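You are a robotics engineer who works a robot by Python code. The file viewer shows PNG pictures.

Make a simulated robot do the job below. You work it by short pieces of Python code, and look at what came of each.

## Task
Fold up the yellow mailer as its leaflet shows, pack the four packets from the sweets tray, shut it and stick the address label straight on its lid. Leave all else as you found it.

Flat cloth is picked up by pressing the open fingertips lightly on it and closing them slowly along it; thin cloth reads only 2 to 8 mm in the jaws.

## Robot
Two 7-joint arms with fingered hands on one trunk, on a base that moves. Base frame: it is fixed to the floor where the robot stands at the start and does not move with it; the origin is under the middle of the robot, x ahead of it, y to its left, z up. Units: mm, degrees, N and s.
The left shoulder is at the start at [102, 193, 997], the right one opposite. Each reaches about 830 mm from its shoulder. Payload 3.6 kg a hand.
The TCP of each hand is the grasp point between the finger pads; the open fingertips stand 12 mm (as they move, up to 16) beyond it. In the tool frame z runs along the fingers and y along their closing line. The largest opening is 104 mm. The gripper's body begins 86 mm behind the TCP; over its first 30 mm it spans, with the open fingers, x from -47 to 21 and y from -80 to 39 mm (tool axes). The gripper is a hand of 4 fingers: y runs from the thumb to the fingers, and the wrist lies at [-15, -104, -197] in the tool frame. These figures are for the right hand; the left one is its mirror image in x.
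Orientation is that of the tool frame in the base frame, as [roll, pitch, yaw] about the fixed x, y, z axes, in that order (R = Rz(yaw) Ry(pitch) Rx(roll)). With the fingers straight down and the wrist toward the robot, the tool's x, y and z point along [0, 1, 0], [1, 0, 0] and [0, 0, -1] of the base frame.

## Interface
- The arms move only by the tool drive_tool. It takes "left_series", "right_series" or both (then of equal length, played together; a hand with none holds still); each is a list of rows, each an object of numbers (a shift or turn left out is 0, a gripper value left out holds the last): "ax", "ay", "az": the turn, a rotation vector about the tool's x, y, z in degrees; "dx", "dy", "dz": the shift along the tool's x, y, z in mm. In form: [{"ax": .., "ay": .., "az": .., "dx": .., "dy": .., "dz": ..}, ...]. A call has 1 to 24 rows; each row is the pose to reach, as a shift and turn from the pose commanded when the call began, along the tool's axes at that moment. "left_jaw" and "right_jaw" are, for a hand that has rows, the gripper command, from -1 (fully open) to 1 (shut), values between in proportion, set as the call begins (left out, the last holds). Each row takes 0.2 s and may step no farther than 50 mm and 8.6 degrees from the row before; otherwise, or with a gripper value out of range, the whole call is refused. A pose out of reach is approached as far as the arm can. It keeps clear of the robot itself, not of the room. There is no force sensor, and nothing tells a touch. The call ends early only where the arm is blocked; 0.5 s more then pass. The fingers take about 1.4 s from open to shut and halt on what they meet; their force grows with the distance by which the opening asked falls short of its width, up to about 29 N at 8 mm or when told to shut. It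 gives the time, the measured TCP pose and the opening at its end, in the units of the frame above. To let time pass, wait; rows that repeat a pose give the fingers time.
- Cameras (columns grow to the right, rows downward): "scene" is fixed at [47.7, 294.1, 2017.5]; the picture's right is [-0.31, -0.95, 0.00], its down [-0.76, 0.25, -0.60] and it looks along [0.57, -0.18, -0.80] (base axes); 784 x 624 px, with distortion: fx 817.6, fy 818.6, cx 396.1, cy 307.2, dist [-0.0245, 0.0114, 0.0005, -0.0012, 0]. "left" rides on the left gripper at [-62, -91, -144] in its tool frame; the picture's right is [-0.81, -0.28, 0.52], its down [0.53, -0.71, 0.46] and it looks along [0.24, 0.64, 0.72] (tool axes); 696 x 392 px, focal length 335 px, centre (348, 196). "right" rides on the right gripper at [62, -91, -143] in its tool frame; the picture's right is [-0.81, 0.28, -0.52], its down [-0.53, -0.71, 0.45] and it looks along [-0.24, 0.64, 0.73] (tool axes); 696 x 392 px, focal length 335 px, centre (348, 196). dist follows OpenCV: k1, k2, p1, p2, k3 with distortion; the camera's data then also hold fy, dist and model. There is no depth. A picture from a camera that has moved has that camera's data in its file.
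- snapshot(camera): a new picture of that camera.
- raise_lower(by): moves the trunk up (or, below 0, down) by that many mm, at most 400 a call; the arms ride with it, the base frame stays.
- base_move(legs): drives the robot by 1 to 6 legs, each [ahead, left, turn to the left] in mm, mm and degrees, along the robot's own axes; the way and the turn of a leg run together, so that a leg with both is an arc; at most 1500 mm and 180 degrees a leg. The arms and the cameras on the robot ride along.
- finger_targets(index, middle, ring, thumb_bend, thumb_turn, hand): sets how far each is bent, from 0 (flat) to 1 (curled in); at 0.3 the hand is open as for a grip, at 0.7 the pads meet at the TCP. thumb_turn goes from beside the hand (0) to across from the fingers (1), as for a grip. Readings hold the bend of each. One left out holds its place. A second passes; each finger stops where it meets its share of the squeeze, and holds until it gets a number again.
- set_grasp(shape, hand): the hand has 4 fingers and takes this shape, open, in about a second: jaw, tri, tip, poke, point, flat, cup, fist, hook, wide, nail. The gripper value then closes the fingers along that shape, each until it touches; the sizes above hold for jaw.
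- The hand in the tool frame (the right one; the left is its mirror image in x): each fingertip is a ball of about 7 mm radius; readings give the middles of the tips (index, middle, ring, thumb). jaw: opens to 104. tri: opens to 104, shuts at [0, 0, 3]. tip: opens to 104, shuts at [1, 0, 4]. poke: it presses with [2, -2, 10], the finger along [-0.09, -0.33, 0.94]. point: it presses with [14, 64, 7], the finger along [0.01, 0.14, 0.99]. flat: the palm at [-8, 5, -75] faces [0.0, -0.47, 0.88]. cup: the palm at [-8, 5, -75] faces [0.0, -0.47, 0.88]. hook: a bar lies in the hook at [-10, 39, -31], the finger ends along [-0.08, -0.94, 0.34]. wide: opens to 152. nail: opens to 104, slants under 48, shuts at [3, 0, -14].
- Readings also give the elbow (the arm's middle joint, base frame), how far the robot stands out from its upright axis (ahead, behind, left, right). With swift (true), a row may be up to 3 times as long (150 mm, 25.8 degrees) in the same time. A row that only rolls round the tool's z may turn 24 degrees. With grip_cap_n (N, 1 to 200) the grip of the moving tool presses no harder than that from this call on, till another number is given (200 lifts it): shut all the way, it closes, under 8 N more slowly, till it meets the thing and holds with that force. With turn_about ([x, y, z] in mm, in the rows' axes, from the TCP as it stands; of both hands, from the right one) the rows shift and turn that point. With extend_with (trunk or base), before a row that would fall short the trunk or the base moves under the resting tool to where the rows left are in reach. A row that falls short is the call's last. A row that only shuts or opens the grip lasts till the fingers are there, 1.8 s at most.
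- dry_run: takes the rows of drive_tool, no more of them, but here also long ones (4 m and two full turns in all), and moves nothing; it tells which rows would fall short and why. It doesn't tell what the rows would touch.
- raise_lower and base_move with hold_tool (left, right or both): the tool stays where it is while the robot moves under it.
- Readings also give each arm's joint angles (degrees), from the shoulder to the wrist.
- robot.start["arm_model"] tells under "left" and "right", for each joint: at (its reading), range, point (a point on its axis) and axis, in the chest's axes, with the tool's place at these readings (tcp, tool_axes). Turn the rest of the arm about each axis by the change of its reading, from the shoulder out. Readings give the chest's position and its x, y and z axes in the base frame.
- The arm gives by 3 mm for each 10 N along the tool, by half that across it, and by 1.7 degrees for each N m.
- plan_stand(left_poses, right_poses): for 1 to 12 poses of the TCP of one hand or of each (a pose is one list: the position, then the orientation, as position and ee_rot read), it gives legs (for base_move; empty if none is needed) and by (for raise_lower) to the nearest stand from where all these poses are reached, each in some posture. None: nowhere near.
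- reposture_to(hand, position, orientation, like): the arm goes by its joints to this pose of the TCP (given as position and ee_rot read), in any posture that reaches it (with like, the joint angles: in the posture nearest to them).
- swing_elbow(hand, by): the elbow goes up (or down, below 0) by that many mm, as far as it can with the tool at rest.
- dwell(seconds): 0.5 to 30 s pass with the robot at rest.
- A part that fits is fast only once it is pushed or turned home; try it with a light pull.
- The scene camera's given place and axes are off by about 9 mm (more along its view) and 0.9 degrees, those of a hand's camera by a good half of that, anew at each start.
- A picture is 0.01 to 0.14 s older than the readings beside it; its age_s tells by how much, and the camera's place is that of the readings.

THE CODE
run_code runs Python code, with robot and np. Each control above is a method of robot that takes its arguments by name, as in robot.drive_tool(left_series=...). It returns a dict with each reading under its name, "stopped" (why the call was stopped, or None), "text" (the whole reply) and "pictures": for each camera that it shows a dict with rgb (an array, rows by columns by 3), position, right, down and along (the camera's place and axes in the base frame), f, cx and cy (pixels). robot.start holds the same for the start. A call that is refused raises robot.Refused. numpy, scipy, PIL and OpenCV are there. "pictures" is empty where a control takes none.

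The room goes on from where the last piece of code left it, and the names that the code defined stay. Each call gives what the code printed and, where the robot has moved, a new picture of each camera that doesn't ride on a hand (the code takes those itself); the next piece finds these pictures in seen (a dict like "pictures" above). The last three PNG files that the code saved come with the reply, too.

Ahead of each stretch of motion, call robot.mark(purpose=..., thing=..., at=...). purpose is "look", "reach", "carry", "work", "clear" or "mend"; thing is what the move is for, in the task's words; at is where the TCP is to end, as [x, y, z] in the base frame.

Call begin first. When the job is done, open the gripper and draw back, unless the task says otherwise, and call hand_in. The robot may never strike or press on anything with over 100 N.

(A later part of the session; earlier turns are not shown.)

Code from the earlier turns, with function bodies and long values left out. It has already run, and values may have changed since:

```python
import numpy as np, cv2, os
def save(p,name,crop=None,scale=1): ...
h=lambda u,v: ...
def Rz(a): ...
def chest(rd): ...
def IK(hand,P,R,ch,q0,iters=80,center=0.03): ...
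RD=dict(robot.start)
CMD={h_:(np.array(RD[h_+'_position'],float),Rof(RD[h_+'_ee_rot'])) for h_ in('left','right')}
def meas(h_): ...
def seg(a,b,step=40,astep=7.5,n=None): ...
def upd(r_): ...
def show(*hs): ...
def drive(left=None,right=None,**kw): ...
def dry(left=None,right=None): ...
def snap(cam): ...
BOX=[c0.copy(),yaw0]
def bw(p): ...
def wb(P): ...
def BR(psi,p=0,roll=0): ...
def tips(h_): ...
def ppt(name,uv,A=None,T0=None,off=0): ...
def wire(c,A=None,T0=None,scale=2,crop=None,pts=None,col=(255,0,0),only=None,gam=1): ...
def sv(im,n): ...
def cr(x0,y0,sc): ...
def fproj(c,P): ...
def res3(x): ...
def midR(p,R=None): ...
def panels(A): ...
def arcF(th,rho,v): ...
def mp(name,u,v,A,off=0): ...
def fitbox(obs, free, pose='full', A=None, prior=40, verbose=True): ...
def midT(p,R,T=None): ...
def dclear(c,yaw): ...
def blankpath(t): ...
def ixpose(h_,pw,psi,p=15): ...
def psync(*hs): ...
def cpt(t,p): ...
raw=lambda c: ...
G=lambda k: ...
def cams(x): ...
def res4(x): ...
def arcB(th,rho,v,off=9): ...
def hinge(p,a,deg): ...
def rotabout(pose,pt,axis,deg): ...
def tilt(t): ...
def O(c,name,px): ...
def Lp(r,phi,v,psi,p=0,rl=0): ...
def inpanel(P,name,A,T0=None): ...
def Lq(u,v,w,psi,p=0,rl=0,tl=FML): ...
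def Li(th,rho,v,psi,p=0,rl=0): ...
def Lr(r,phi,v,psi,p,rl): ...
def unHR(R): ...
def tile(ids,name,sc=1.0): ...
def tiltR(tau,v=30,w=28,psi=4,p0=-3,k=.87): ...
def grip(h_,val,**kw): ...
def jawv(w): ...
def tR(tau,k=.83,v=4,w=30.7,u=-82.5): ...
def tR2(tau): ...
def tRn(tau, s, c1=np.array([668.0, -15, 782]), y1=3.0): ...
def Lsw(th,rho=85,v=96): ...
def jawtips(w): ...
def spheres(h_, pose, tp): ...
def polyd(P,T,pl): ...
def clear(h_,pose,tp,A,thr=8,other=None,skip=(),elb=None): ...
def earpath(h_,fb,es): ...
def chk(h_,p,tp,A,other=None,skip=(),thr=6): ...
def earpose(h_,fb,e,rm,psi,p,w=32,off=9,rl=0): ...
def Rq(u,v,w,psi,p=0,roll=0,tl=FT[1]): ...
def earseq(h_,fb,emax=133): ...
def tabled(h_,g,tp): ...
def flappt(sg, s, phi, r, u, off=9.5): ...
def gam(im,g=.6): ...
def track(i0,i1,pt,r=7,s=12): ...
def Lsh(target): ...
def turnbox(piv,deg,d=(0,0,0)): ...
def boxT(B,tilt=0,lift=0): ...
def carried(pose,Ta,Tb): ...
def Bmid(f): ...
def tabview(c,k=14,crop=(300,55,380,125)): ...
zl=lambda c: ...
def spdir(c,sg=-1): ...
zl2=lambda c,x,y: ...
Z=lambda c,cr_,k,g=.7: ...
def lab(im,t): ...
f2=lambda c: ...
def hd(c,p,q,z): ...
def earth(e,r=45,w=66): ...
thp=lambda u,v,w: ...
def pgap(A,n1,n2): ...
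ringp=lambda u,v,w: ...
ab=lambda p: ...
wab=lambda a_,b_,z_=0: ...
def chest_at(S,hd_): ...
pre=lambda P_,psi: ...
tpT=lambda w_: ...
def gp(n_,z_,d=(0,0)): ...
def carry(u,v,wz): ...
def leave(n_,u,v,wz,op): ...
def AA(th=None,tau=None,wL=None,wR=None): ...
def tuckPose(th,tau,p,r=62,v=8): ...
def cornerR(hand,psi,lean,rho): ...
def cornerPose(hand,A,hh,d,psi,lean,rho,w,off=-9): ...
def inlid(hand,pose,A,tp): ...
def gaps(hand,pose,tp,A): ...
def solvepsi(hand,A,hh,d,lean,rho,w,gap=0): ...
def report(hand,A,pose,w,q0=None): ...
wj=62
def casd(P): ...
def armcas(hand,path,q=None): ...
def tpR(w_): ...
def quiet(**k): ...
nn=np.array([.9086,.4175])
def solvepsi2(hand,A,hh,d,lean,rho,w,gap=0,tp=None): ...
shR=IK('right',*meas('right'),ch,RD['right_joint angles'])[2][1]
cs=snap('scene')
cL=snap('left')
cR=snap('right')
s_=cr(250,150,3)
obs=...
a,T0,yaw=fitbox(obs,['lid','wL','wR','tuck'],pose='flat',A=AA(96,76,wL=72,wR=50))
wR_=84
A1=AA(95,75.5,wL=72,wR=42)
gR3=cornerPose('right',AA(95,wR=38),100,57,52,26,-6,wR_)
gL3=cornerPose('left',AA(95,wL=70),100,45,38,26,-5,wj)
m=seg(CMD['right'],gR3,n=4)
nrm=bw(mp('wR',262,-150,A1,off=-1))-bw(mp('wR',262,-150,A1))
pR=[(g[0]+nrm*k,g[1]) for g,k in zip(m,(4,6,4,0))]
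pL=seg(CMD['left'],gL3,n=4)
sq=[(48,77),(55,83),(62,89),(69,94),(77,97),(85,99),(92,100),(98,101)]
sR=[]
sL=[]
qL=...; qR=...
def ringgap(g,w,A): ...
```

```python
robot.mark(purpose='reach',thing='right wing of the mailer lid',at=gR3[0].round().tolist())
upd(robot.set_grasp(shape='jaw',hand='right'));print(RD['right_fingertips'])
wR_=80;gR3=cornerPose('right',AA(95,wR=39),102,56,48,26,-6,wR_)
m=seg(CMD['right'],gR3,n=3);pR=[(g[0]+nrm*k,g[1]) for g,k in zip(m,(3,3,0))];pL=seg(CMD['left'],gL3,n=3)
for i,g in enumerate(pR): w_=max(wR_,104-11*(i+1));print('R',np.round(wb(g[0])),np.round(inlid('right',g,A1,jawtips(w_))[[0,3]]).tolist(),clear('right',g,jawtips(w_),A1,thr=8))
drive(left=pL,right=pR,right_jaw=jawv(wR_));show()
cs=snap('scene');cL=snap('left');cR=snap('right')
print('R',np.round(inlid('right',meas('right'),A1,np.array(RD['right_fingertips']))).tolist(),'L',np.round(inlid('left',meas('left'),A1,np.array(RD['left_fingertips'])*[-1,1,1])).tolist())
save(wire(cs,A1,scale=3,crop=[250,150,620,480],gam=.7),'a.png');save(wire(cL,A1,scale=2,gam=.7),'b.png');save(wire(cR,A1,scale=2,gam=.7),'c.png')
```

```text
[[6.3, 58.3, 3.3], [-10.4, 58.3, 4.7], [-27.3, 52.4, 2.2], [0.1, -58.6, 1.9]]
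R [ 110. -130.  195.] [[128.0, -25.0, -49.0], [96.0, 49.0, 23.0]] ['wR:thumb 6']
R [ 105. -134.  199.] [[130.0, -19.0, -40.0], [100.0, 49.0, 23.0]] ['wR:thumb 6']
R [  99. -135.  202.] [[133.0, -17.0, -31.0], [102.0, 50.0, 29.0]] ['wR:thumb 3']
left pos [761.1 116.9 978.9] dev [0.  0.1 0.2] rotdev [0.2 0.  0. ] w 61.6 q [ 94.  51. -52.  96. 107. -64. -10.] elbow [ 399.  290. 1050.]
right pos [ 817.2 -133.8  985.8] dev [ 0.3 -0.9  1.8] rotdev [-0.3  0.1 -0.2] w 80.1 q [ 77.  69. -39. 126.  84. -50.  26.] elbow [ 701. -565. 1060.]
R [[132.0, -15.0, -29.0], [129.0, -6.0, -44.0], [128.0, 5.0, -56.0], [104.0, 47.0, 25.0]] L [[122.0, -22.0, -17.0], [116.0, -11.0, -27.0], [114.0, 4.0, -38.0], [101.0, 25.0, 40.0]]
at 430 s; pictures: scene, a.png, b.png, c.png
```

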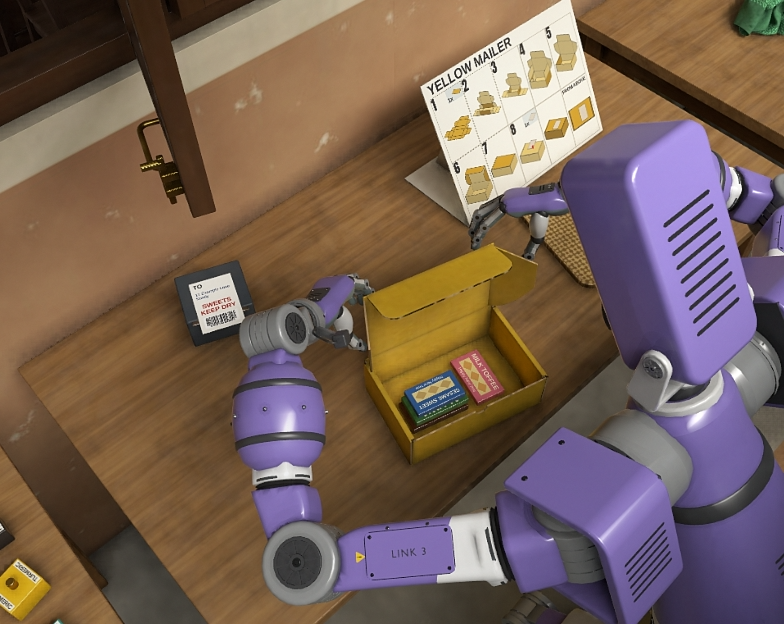

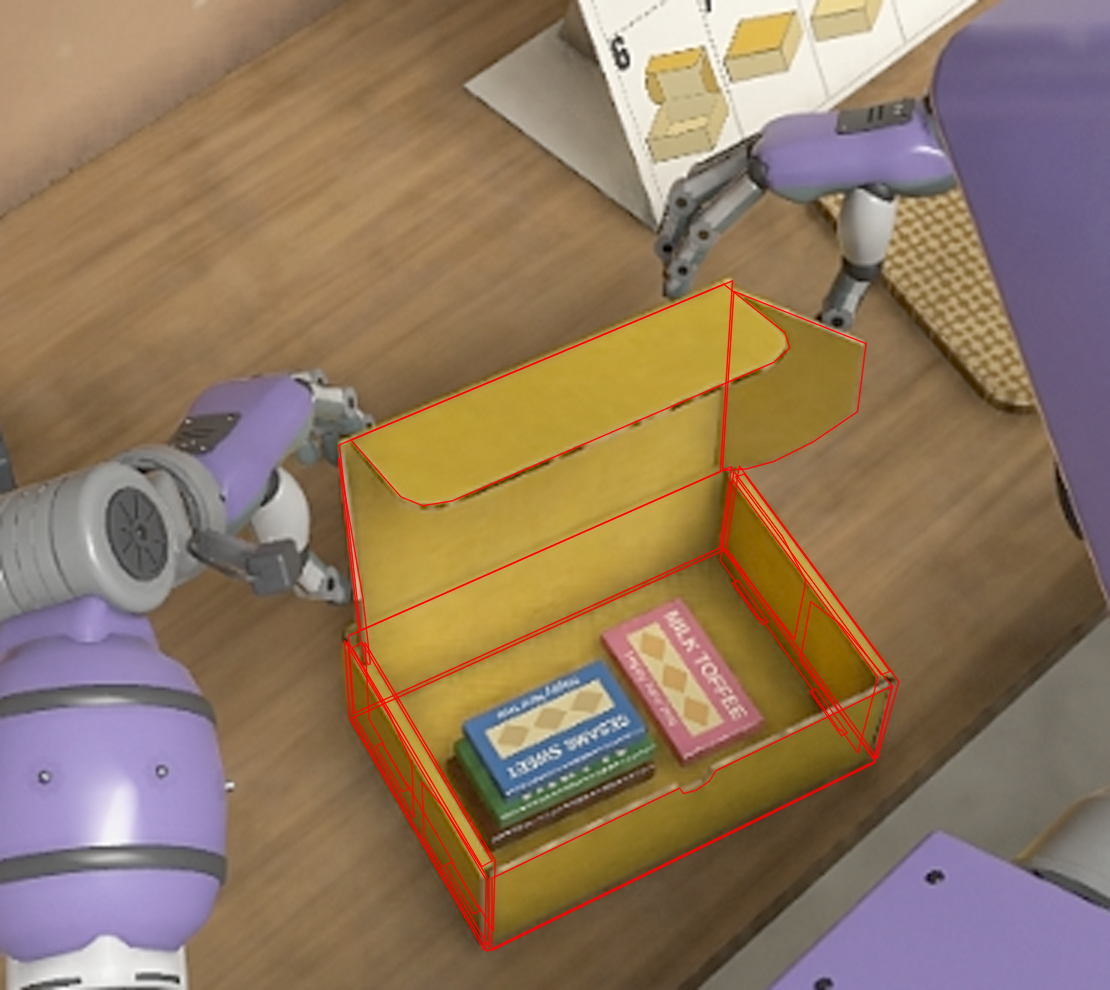

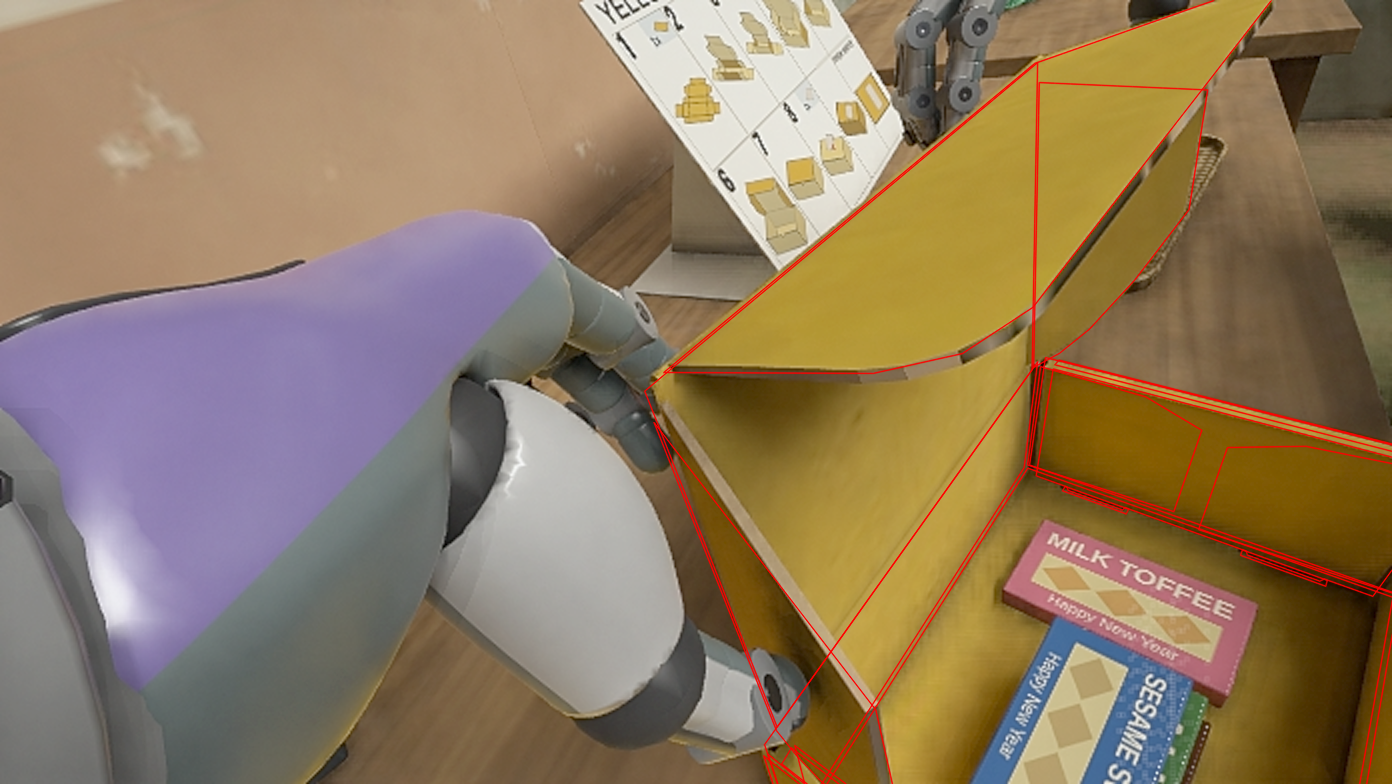

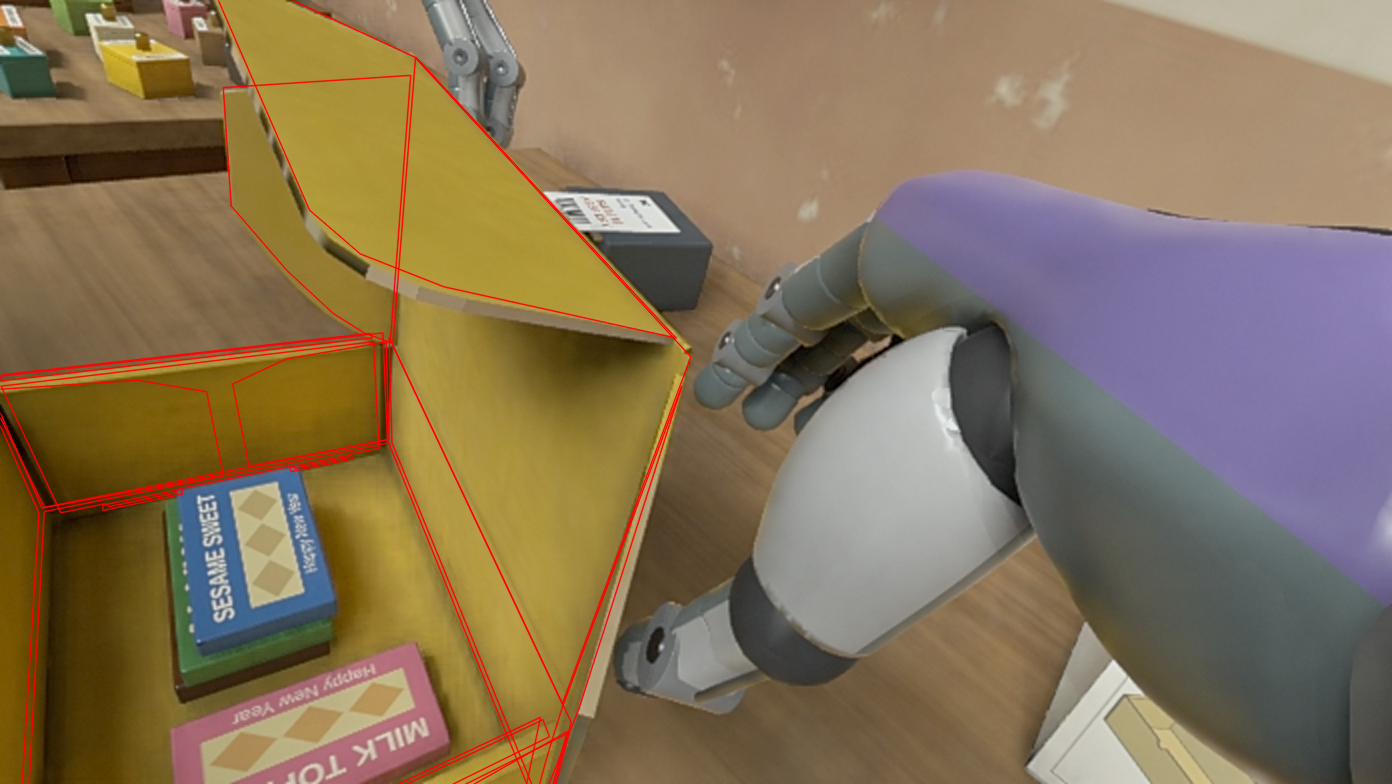

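```python
psync();sq=[(42,74),(48,79),(55,84),(62,89),(69,94),(77,97),(85,99),(92,100),(98,101)]
sR=[];sL=[]
for i,(fr,fl) in enumerate(sq):
    A=AA(95,75.5,wL=fl,wR=fr);k=i/(len(sq)-1)
    sR.append(cornerPose('right',A,102,57,48-12*k,26+2*k,-6,wR_));sL.append(cornerPose('left',A,100,45,38-5*k,26,-5,wj))
    print(fr,fl,'R',np.round(inlid('right',sR[-1],A,jawtips(wR_))[0]),clear('right',sR[-1],jawtips(wR_),A,thr=4,skip=('wR',)),'L',np.round(inlid('left',sL[-1],A,jawtips(wj))[0]),clear('left',sL[-1],jawtips(wj),A,thr=4,skip=('wL',)))
t=dry(left=sL,right=sR)
if 'every row' in t:
    robot.mark(purpose='work',thing='both wings of the mailer lid',at=sR[-1][0].round().tolist())
    drive(left=sL[:5],right=sR[:5]);show()
    cs=snap('scene');cL=snap('left');cR=snap('right');A=AA(95,75.5,wL=94,wR=69)
    save(wire(cs,A,scale=3,crop=[250,150,620,480],gam=.7),'a.png');save(wire(cL,A,scale=2,gam=.7),'b.png');save(wire(cR,A,scale=2,gam=.7),'c.png')
```

```text
42 74 R [133. -18. -28.] [] L [122. -25. -15.] []
48 79 R [132. -20. -25.] [] L [122. -28. -14.] []
55 84 R [132. -23. -21.] [] L [121. -31. -13.] ['lid:indextip 4']
62 89 R [131. -27. -18.] [] L [121. -34. -12.] ['lid:indextip 3']
69 94 R [131. -31. -16.] [] L [121. -38. -12.] ['lid:indextip 3']
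77 97 R [130. -36. -14.] [] L [121. -39. -12.] ['lid:indextip 3']
85 99 R [130. -42. -13.] [] L [120. -40. -13.] ['lid:indextip 4']
92 100 R [129. -47. -13.] [] L [120. -41. -13.] []
98 101 R [128. -52. -14.] [] L [120. -41. -14.] []
every row is in reach
left fingertips at the last pose, as now bent (base frame): [[792.0, 74.0, 983.0], [799.0, 88.0, 976.0], [805.0, 104.0, 972.0], [723.0, 106.0, 969.0]]
right fingertips at the last pose, as now bent (base frame): [[815.0, -63.0, 992.0], [827.0, -73.0, 985.0], [839.0, -83.0, 982.0], [754.0, -124.0, 973.0]]
left pos [758.4  99.4 978.7] dev [0.4 0.  0.1] rotdev [-0.1 -0.1 -0.1] w 62.1 q [ 94.  52. -53. 101. 104. -62.  -3.] elbow [ 396.  289. 1049.]
right pos [ 796.9 -120.1  984.5] dev [ 1.3 -0.2 -0. ] rotdev [-0.2 -0.2  0.1] w 79.8 q [ 76.  68. -39. 132.  73. -52.  42.] elbow [ 702. -559. 1050.]
at 431 s; pictures: scene, a.png, b.png, c.png
```

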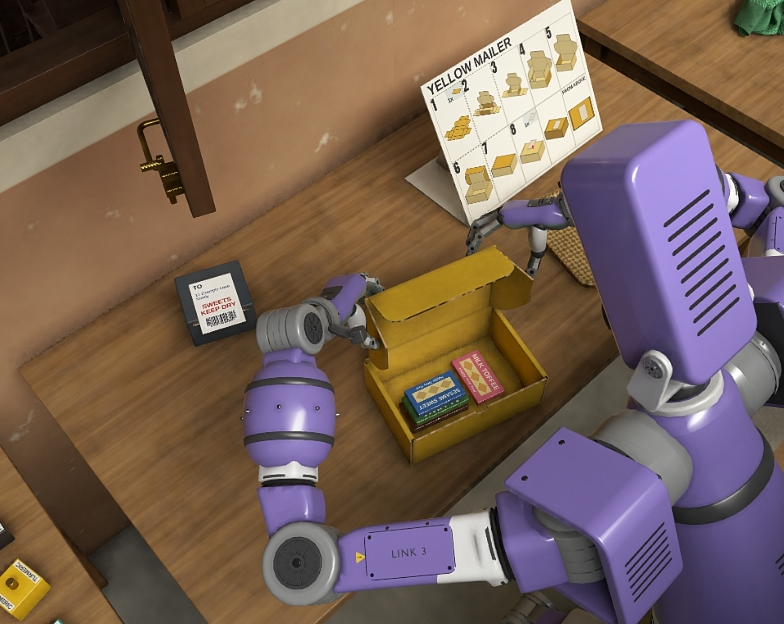

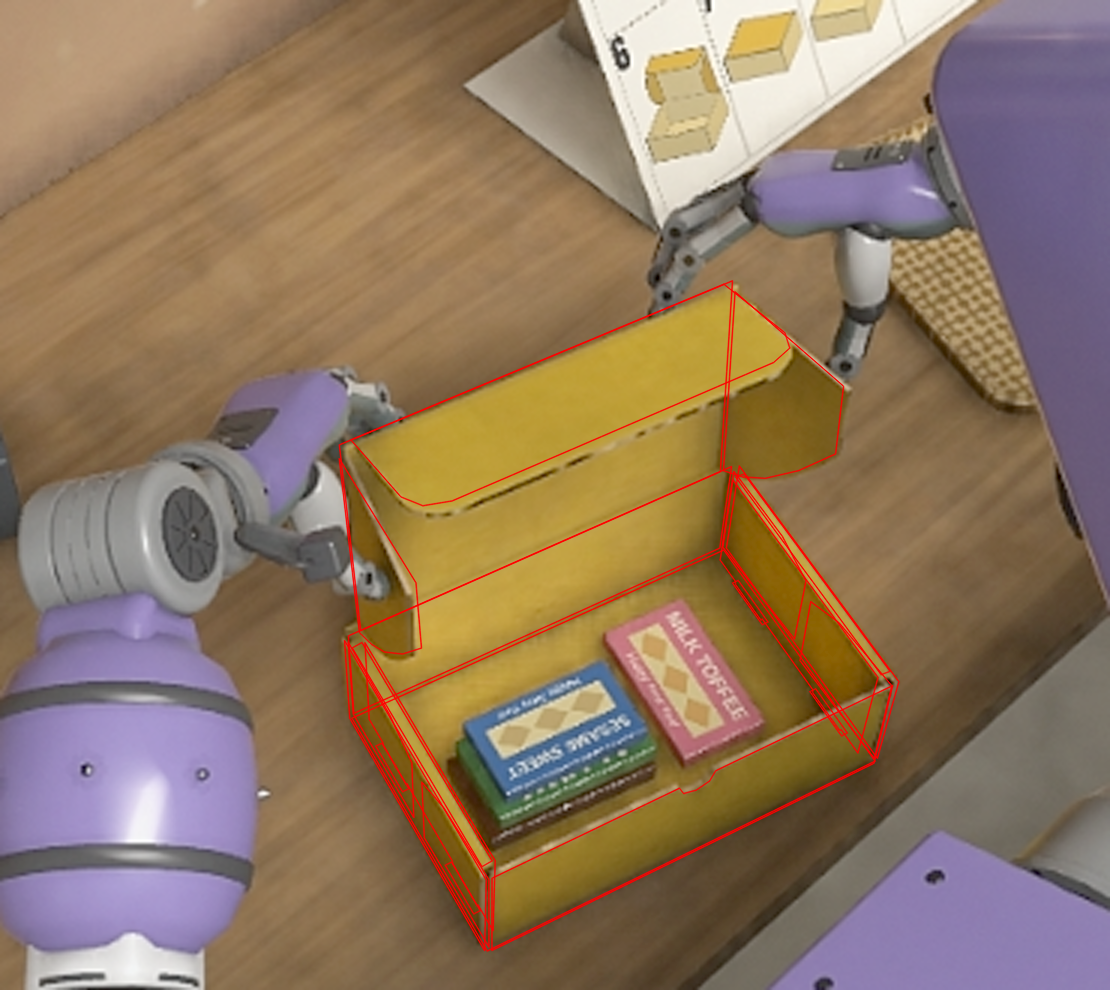

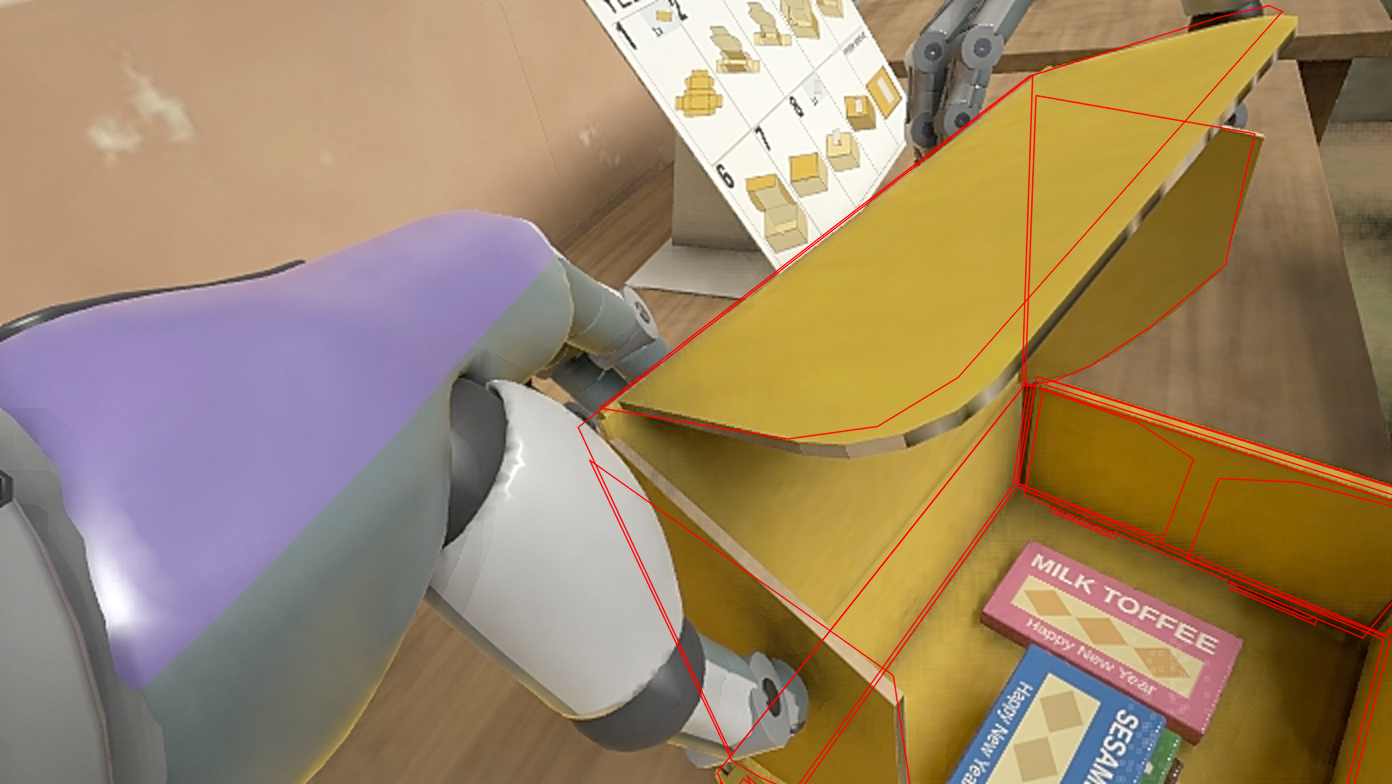

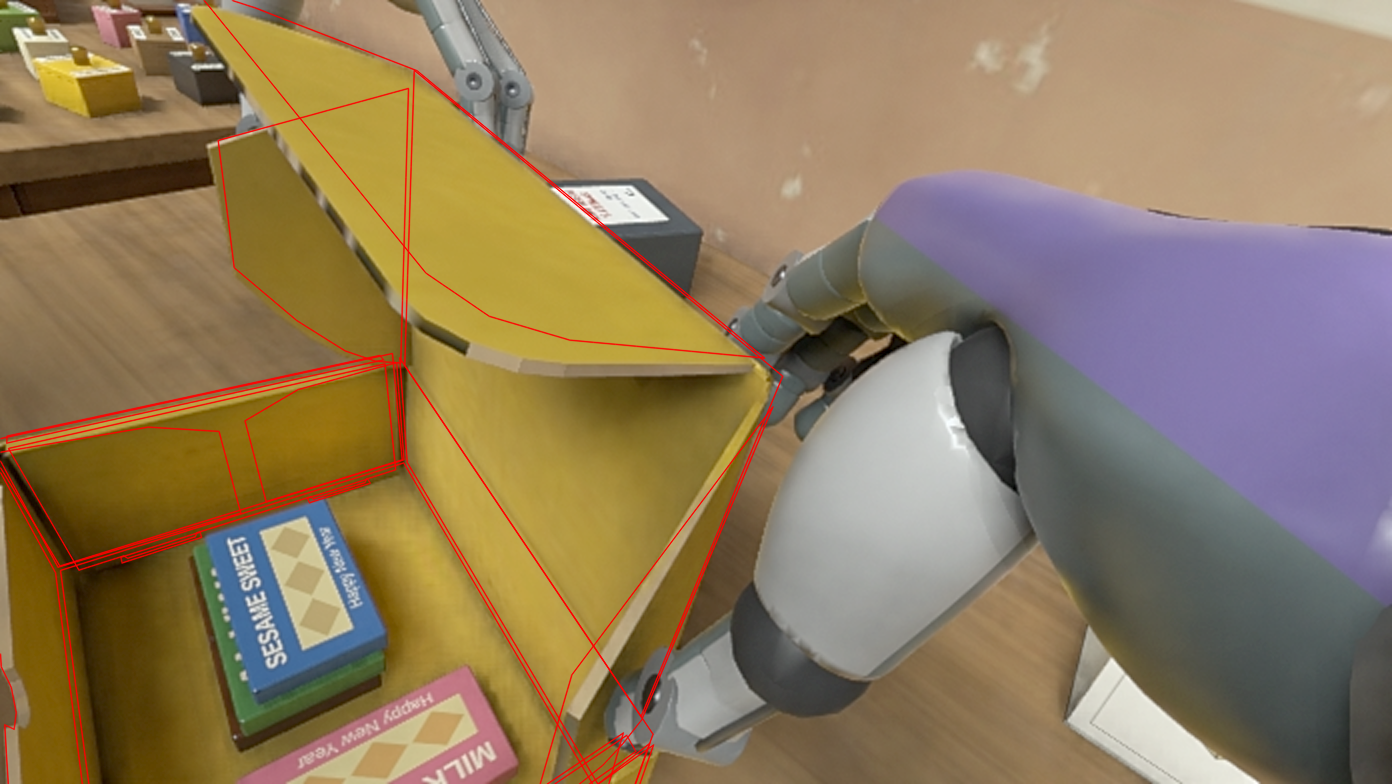

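```python
B0=[BOX[0].copy(),BOX[1]];Bt=[np.array([762,-8,782.]),22.]
def setB(k): BOX[0]=B0[0]+(Bt[0]-B0[0])*k;BOX[1]=B0[1]+(Bt[1]-B0[1])*k
pL=[];pR=[]
for k,fr,fl,psr,psl in[(0,77,98,41,35.5),(0,85,100,39,35),(.03,92,102,37.5,34),(.1,98,103,36,33),(.2,99,103,36,33),(.32,99,103,36,33),(.45,99,103,36,33)]:
    setB(k);A=AA(95,75.5,wL=fl,wR=fr);pR.append(cornerPose('right',A,102,57,psr,28,-6,wR_));pL.append(cornerPose('left',A,100,45,psl,26,-5,wj))
t=dry(left=pL,right=pR)
if 'every row' in t:
    drive(left=pL,right=pR);show()
    cs=snap('scene');cL=snap('left');cR=snap('right');A=AA(95,75.5,wL=101,wR=97)
    save(wire(cs,A,scale=3,crop=[250,150,620,480],gam=.7),'a.png');save(wire(cL,A,scale=2,gam=.7),'b.png');save(wire(cR,A,scale=2,gam=.7),'c.png')
```

```text
every row is in reach
left fingertips at the last pose, as now bent (base frame): [[813.0, 85.0, 983.0], [818.0, 100.0, 976.0], [822.0, 116.0, 972.0], [740.0, 110.0, 968.0]]
right fingertips at the last pose, as now bent (base frame): [[849.0, -45.0, 993.0], [861.0, -54.0, 985.0], [874.0, -64.0, 982.0], [791.0, -118.0, 973.0]]
left pos [777.6 101.1 977.1] dev [ 0.3 -1.6 -0.8] rotdev [0.1 0.1 0.1] w 65.1 q [ 96.  51. -56. 101.  97. -58.   8.] elbow [ 401.  291. 1056.]
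right pos [822.4 -83.  983.7] dev [-0.2  0.3  0.1] rotdev [ 0.2  0.2 -0.1] w 79.0 q [ 81.  58. -42. 123.  73. -58.  40.] elbow [ 729. -513. 1025.]
at 433 s; pictures: scene, a.png, b.png, c.png
```

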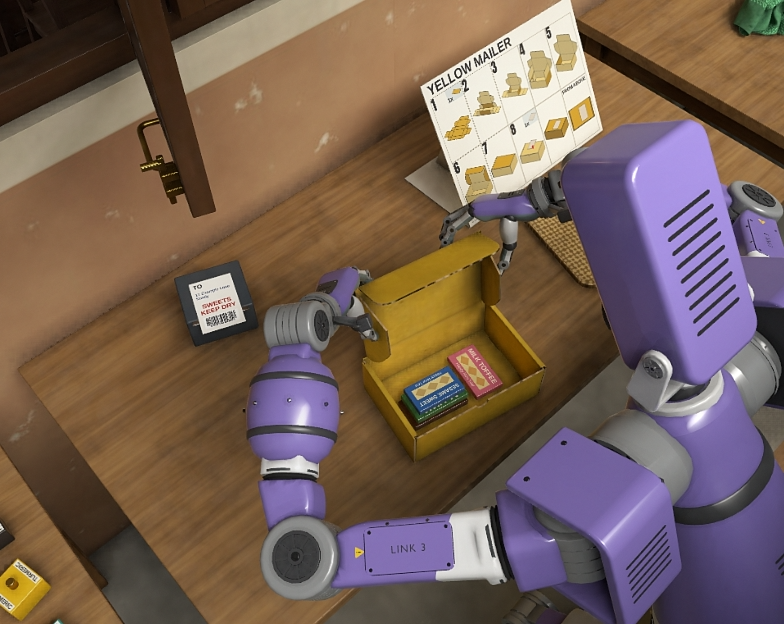

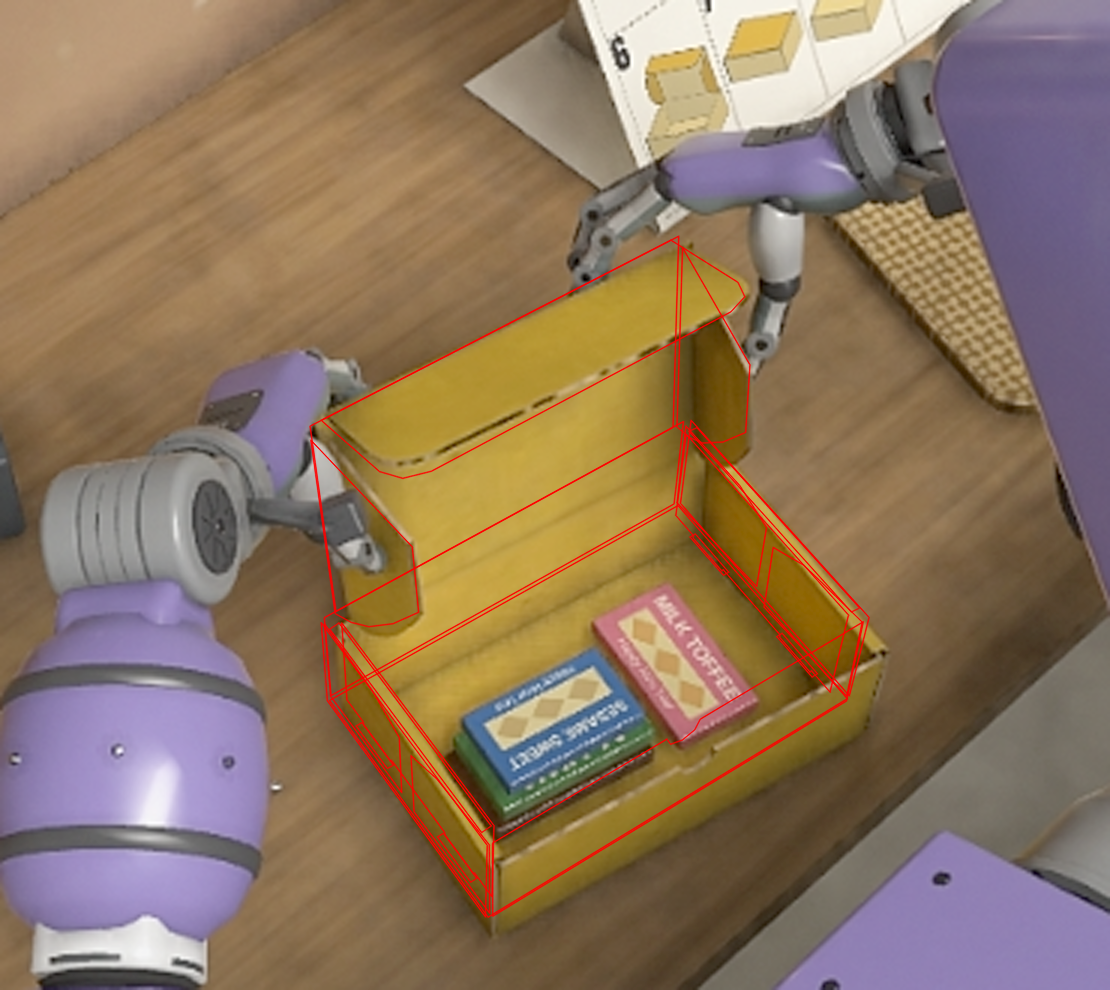

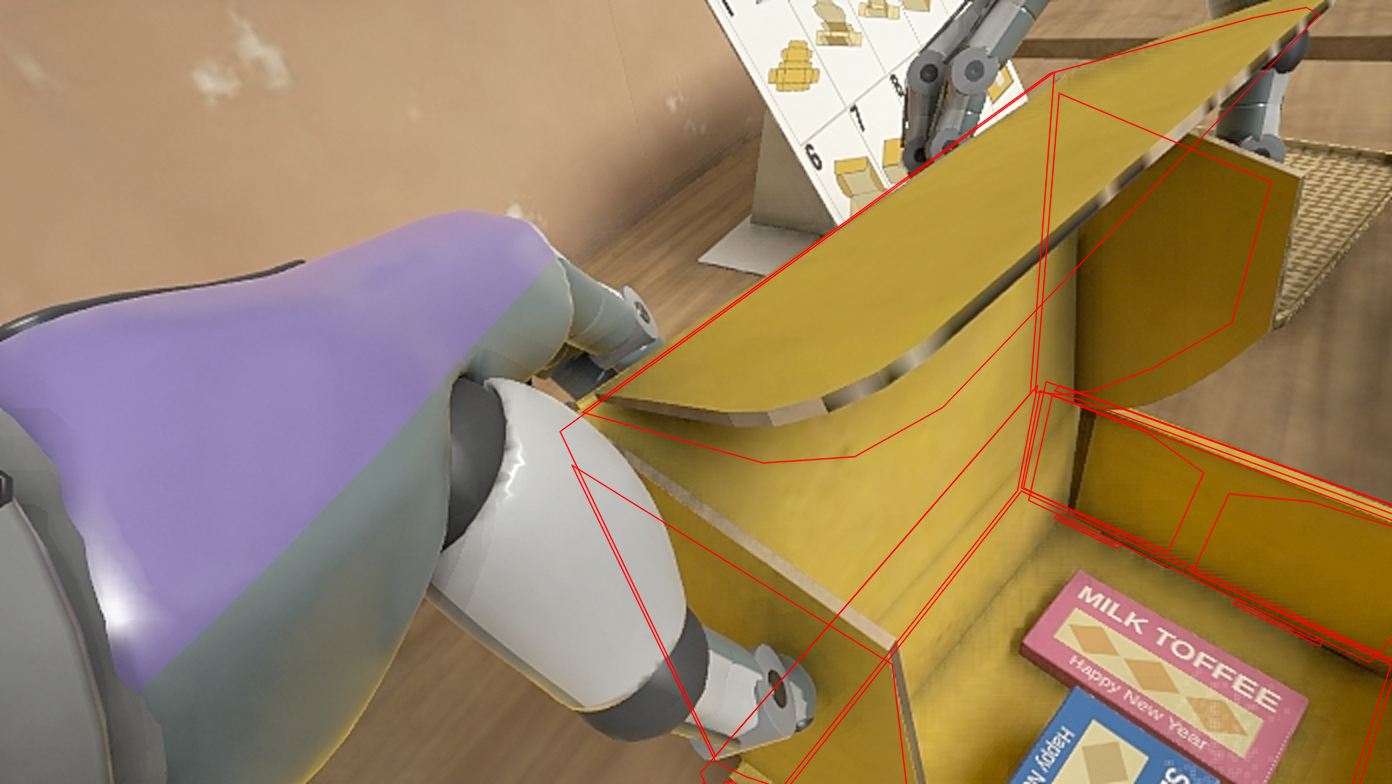

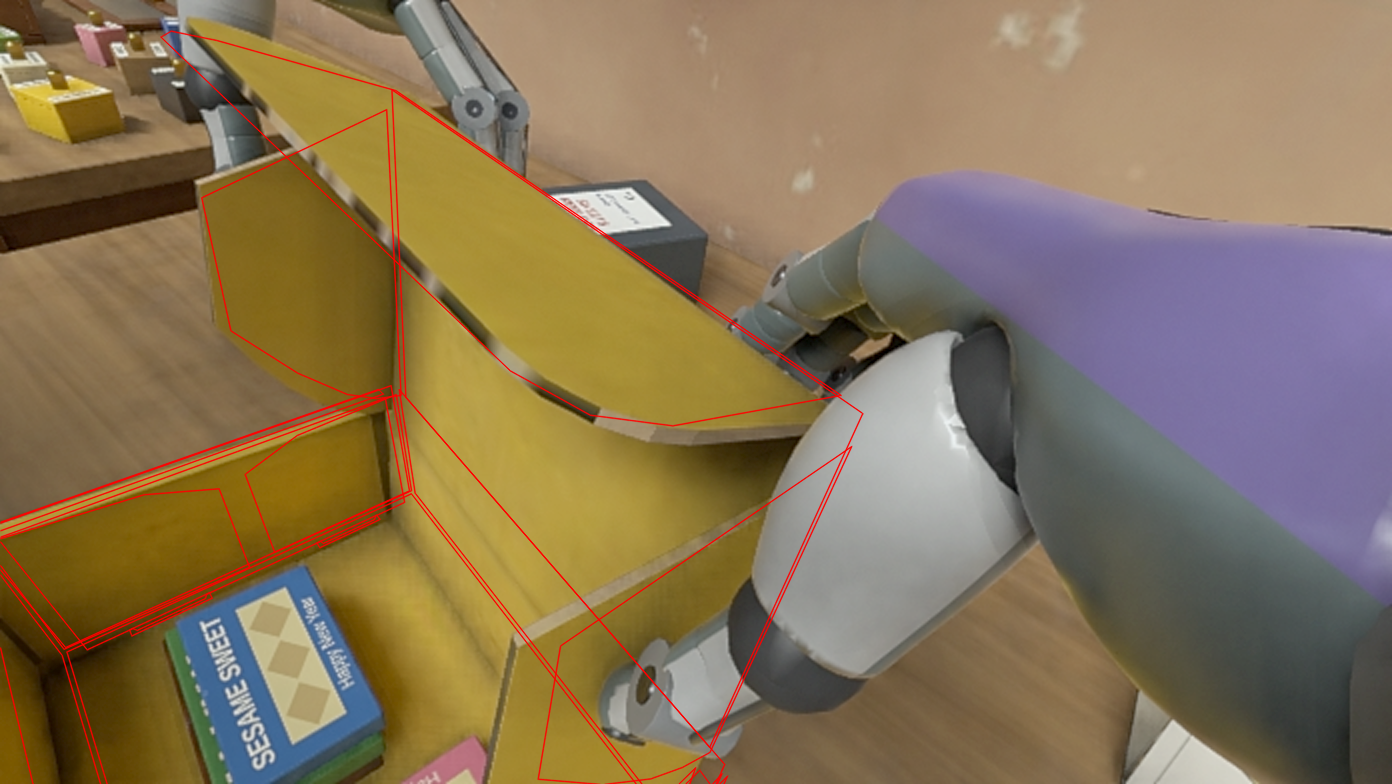

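```python
BOX[0]=np.array([710,-16,782.]);BOX[1]=13
obs=[(cs,'F',(-162,-122),s_(879,656)),(cs,'F',(-162,122),s_(501,860)),(cs,'F',(-162,11),s_(680,767)),(cs,'F',(-162,-11),s_(714,747)),(cs,'wR',(283.5,-186),s_(749,362)),(cs,'wR',(230,-186),s_(750,440)),(cs,'lid',(315.5,-114.5),s_(690,244)),(cs,'sL',(81,206.5),s_(337,643)),(cs,'wL',(283.5,186),s_(413,540)),
(cR,'wR',(283.5,-186),h(513,634)),(cR,'wL',(283.5,186),h(198,183)),(cR,'wL',(230,186),h(215,324)),(cR,'base',(81.3,117),h(388,511)),(cR,'tuck',(392.5,-90),h(490,349)),
(cL,'wL',(283.5,186),h(897,642)),(cL,'wR',(283.5,-186),h(1300,178)),(cL,'wR',(230,-186),h(1273,330)),(cL,'base',(81.3,-117),h(1070,507)),(cL,'tuck',(315.5,108.5),h(598,401))]
a,T0,yaw=fitbox(obs,['lid','wL','wR','tuck'],pose='flat',A=AA(100,76,wL=102,wR=98))
save(wire(cs,a,T0,scale=3,crop=[250,150,620,480],gam=.7),'a.png');save(wire(cL,a,T0,scale=2,gam=.7),'b.png');save(wire(cR,a,T0,scale=2,gam=.7),'c.png')
print([round((T0[0]+T0[1]@np.array([x,y,0]))[:2]@nn-496.9) for x,y in((-84,-127),(-84,127))]);print(RD['left_fingertips'],RD['right_fingertips'])
BOX[0]=T0[0].copy();BOX[1]=yaw;A1=dict(a)
def rel():
    print('R',np.round(inlid('right',meas('right'),A1,np.array(RD['right_fingertips']))).tolist(),'L',np.round(inlid('left',meas('left'),A1,np.array(RD['left_fingertips'])*[-1,1,1])).tolist())
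rel()
```

```text
pos [710.2 -16.5 782.2] roll,pitch [-0.  0.] yaw 12.79 {'lid': (-10.0, 0.3), 'wL': (101.5, 0.5), 'wR': (102.0, 0.5), 'tuck': (75.1, 0.4)}
res [1.7 1.2 1.  0.7 3.3 2.  0.7 2.9 0.7 2.4 0.7 1.6 5.8 3.7 0.3 1.  1.3 7.9 2.8]
[33, 85]
[[-6.1, 38.3, 3.9], [10.7, 38.5, 3.8], [28.1, 38.0, -0.1], [-1.0, -40.4, 3.5]] [[6.7, 47.5, 4.8], [-11.3, 46.9, 3.6], [-27.3, 47.9, -0.1], [-0.2, -46.6, 2.5]]
R [[132.0, -59.0, -21.0], [127.0, -46.0, -32.0], [125.0, -34.0, -43.0], [100.0, -1.0, 47.0]] L [[122.0, -40.0, -16.0], [116.0, -27.0, -25.0], [114.0, -11.0, -34.0], [95.0, -0.0, 47.0]]
at 433 s; pictures: a.png, b.png, c.png
```

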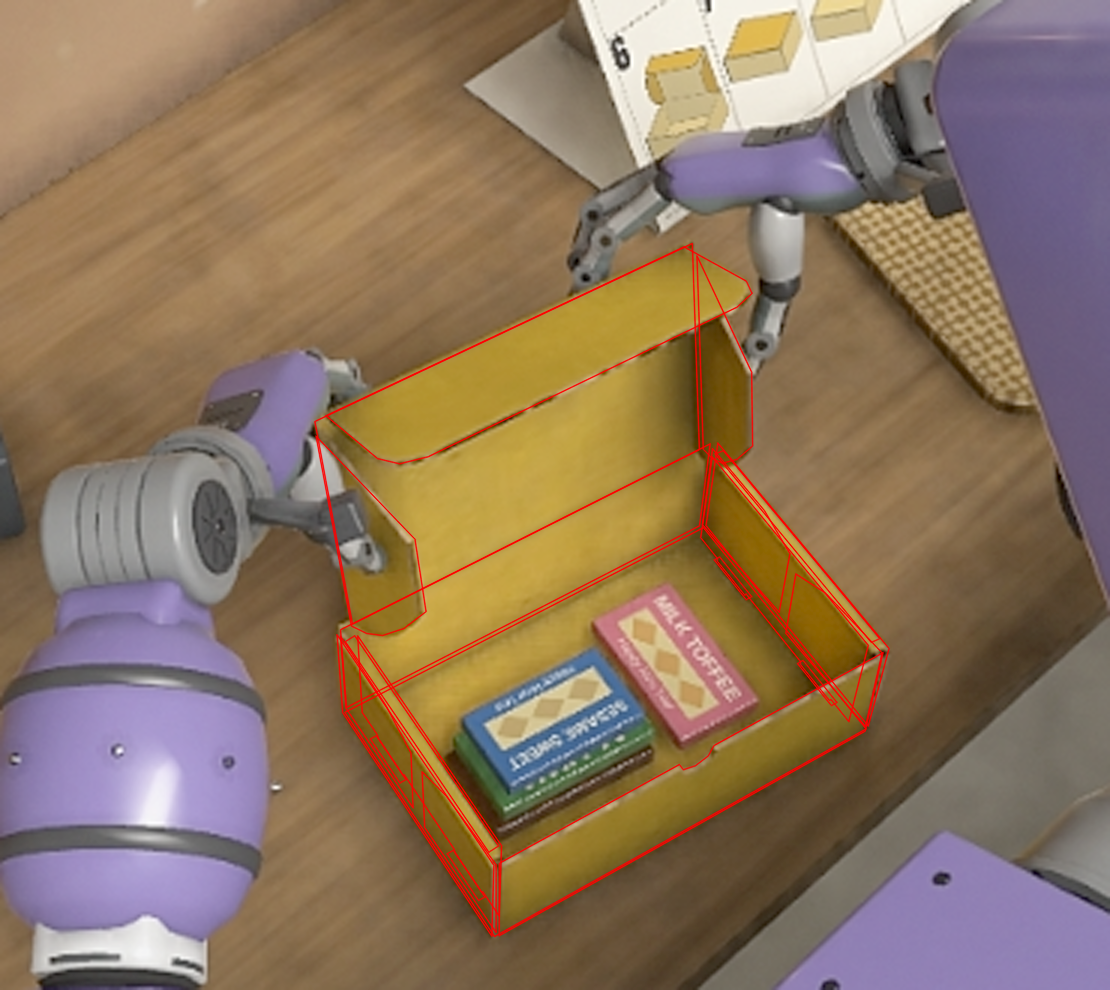

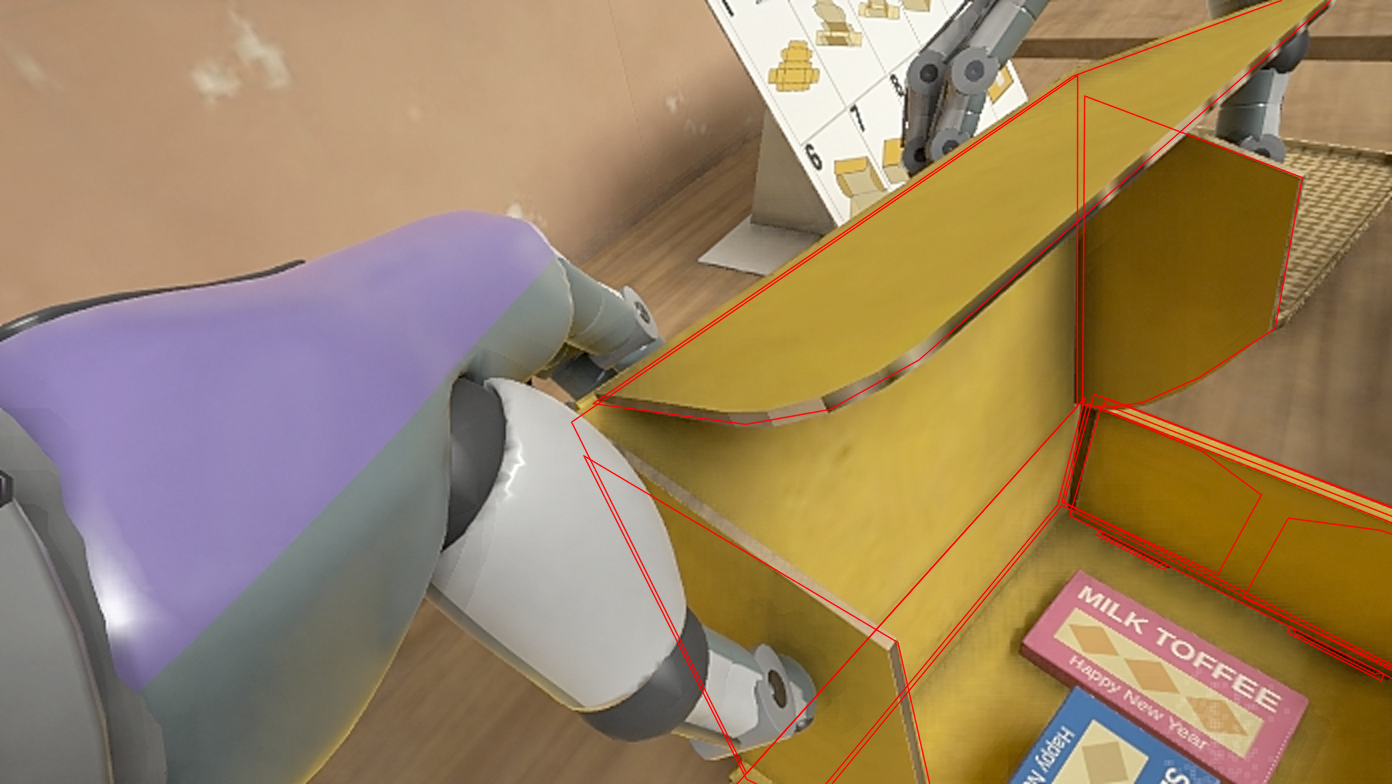

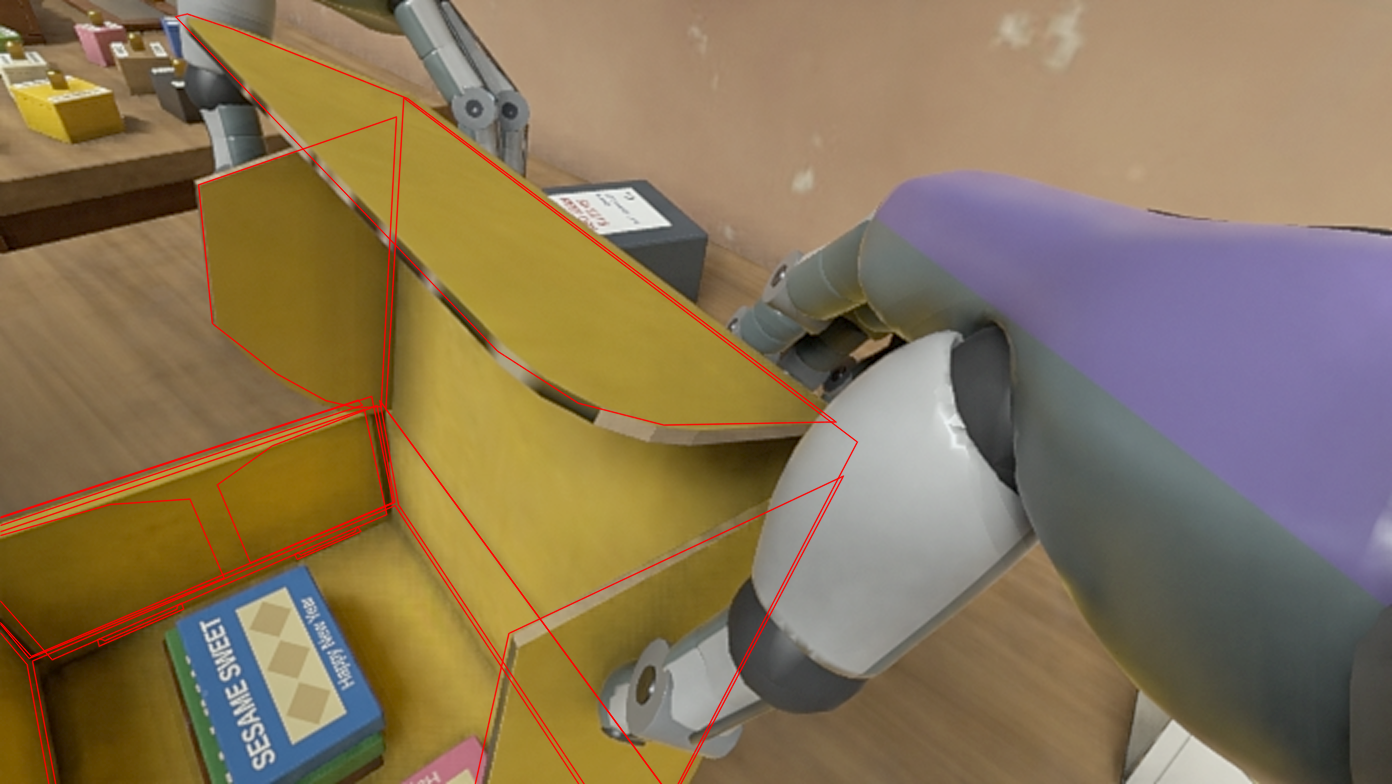

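```python
psync();c0=BOX[0].copy();dvec=np.array([42,10,0.]);dyaw=6.5;v_=Rz(BOX[1])[:,1]
def mv(pose,k,dv=0):
    P,R=rotabout((pose[0]+v_*dv,pose[1]),c0,[0,0,1],dyaw*k);return P+dvec*k,R
ks=[.15,.38,.62,.85,1]
pL=[mv(CMD['left'],k,1.0*k) for k in ks];pR=[mv(CMD['right'],k,-1.0*k) for k in ks]
print(armcas('left',pL));t=dry(left=pL,right=pR)
if 'every row' in t:
    robot.mark(purpose='mend',thing='slide the mailer back from the table edge',at=pR[-1][0].round().tolist())
    drive(left=pL,right=pR);show();BOX[0]=c0+dvec;BOX[1]+=dyaw
    cs=snap('scene');cL=snap('left');cR=snap('right');A=A1
    save(wire(cs,A,scale=3,crop=[250,150,620,480],gam=.7),'a.png');save(wire(cL,A,scale=2,gam=.7),'b.png');save(wire(cR,A,scale=2,gam=.7),'c.png')
```

```text
[117, 115, 112, 110, 108]
every row is in reach
left fingertips at the last pose, as now bent (base frame): [[842.0, 107.0, 983.0], [845.0, 122.0, 976.0], [848.0, 139.0, 972.0], [767.0, 122.0, 968.0]]
right fingertips at the last pose, as now bent (base frame): [[894.0, -20.0, 993.0], [907.0, -28.0, 985.0], [921.0, -36.0, 982.0], [844.0, -98.0, 973.0]]
left pos [804.7 119.9 977. ] dev [-0.8  1.  -0.1] rotdev [-0.2 -0.   0.3] w 61.4 q [ 98.  49. -57.  98.  92. -56.  13.] elbow [ 413.  289. 1055.]
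right pos [871.4 -63.  983.1] dev [-0.1 -2.2 -0.6] rotdev [0.3 0.3 0.2] w 79.6 q [ 86.  49. -43. 105.  83. -60.  21.] elbow [ 747. -471. 1023.]
at 435 s; pictures: scene, a.png, b.png, c.png
```

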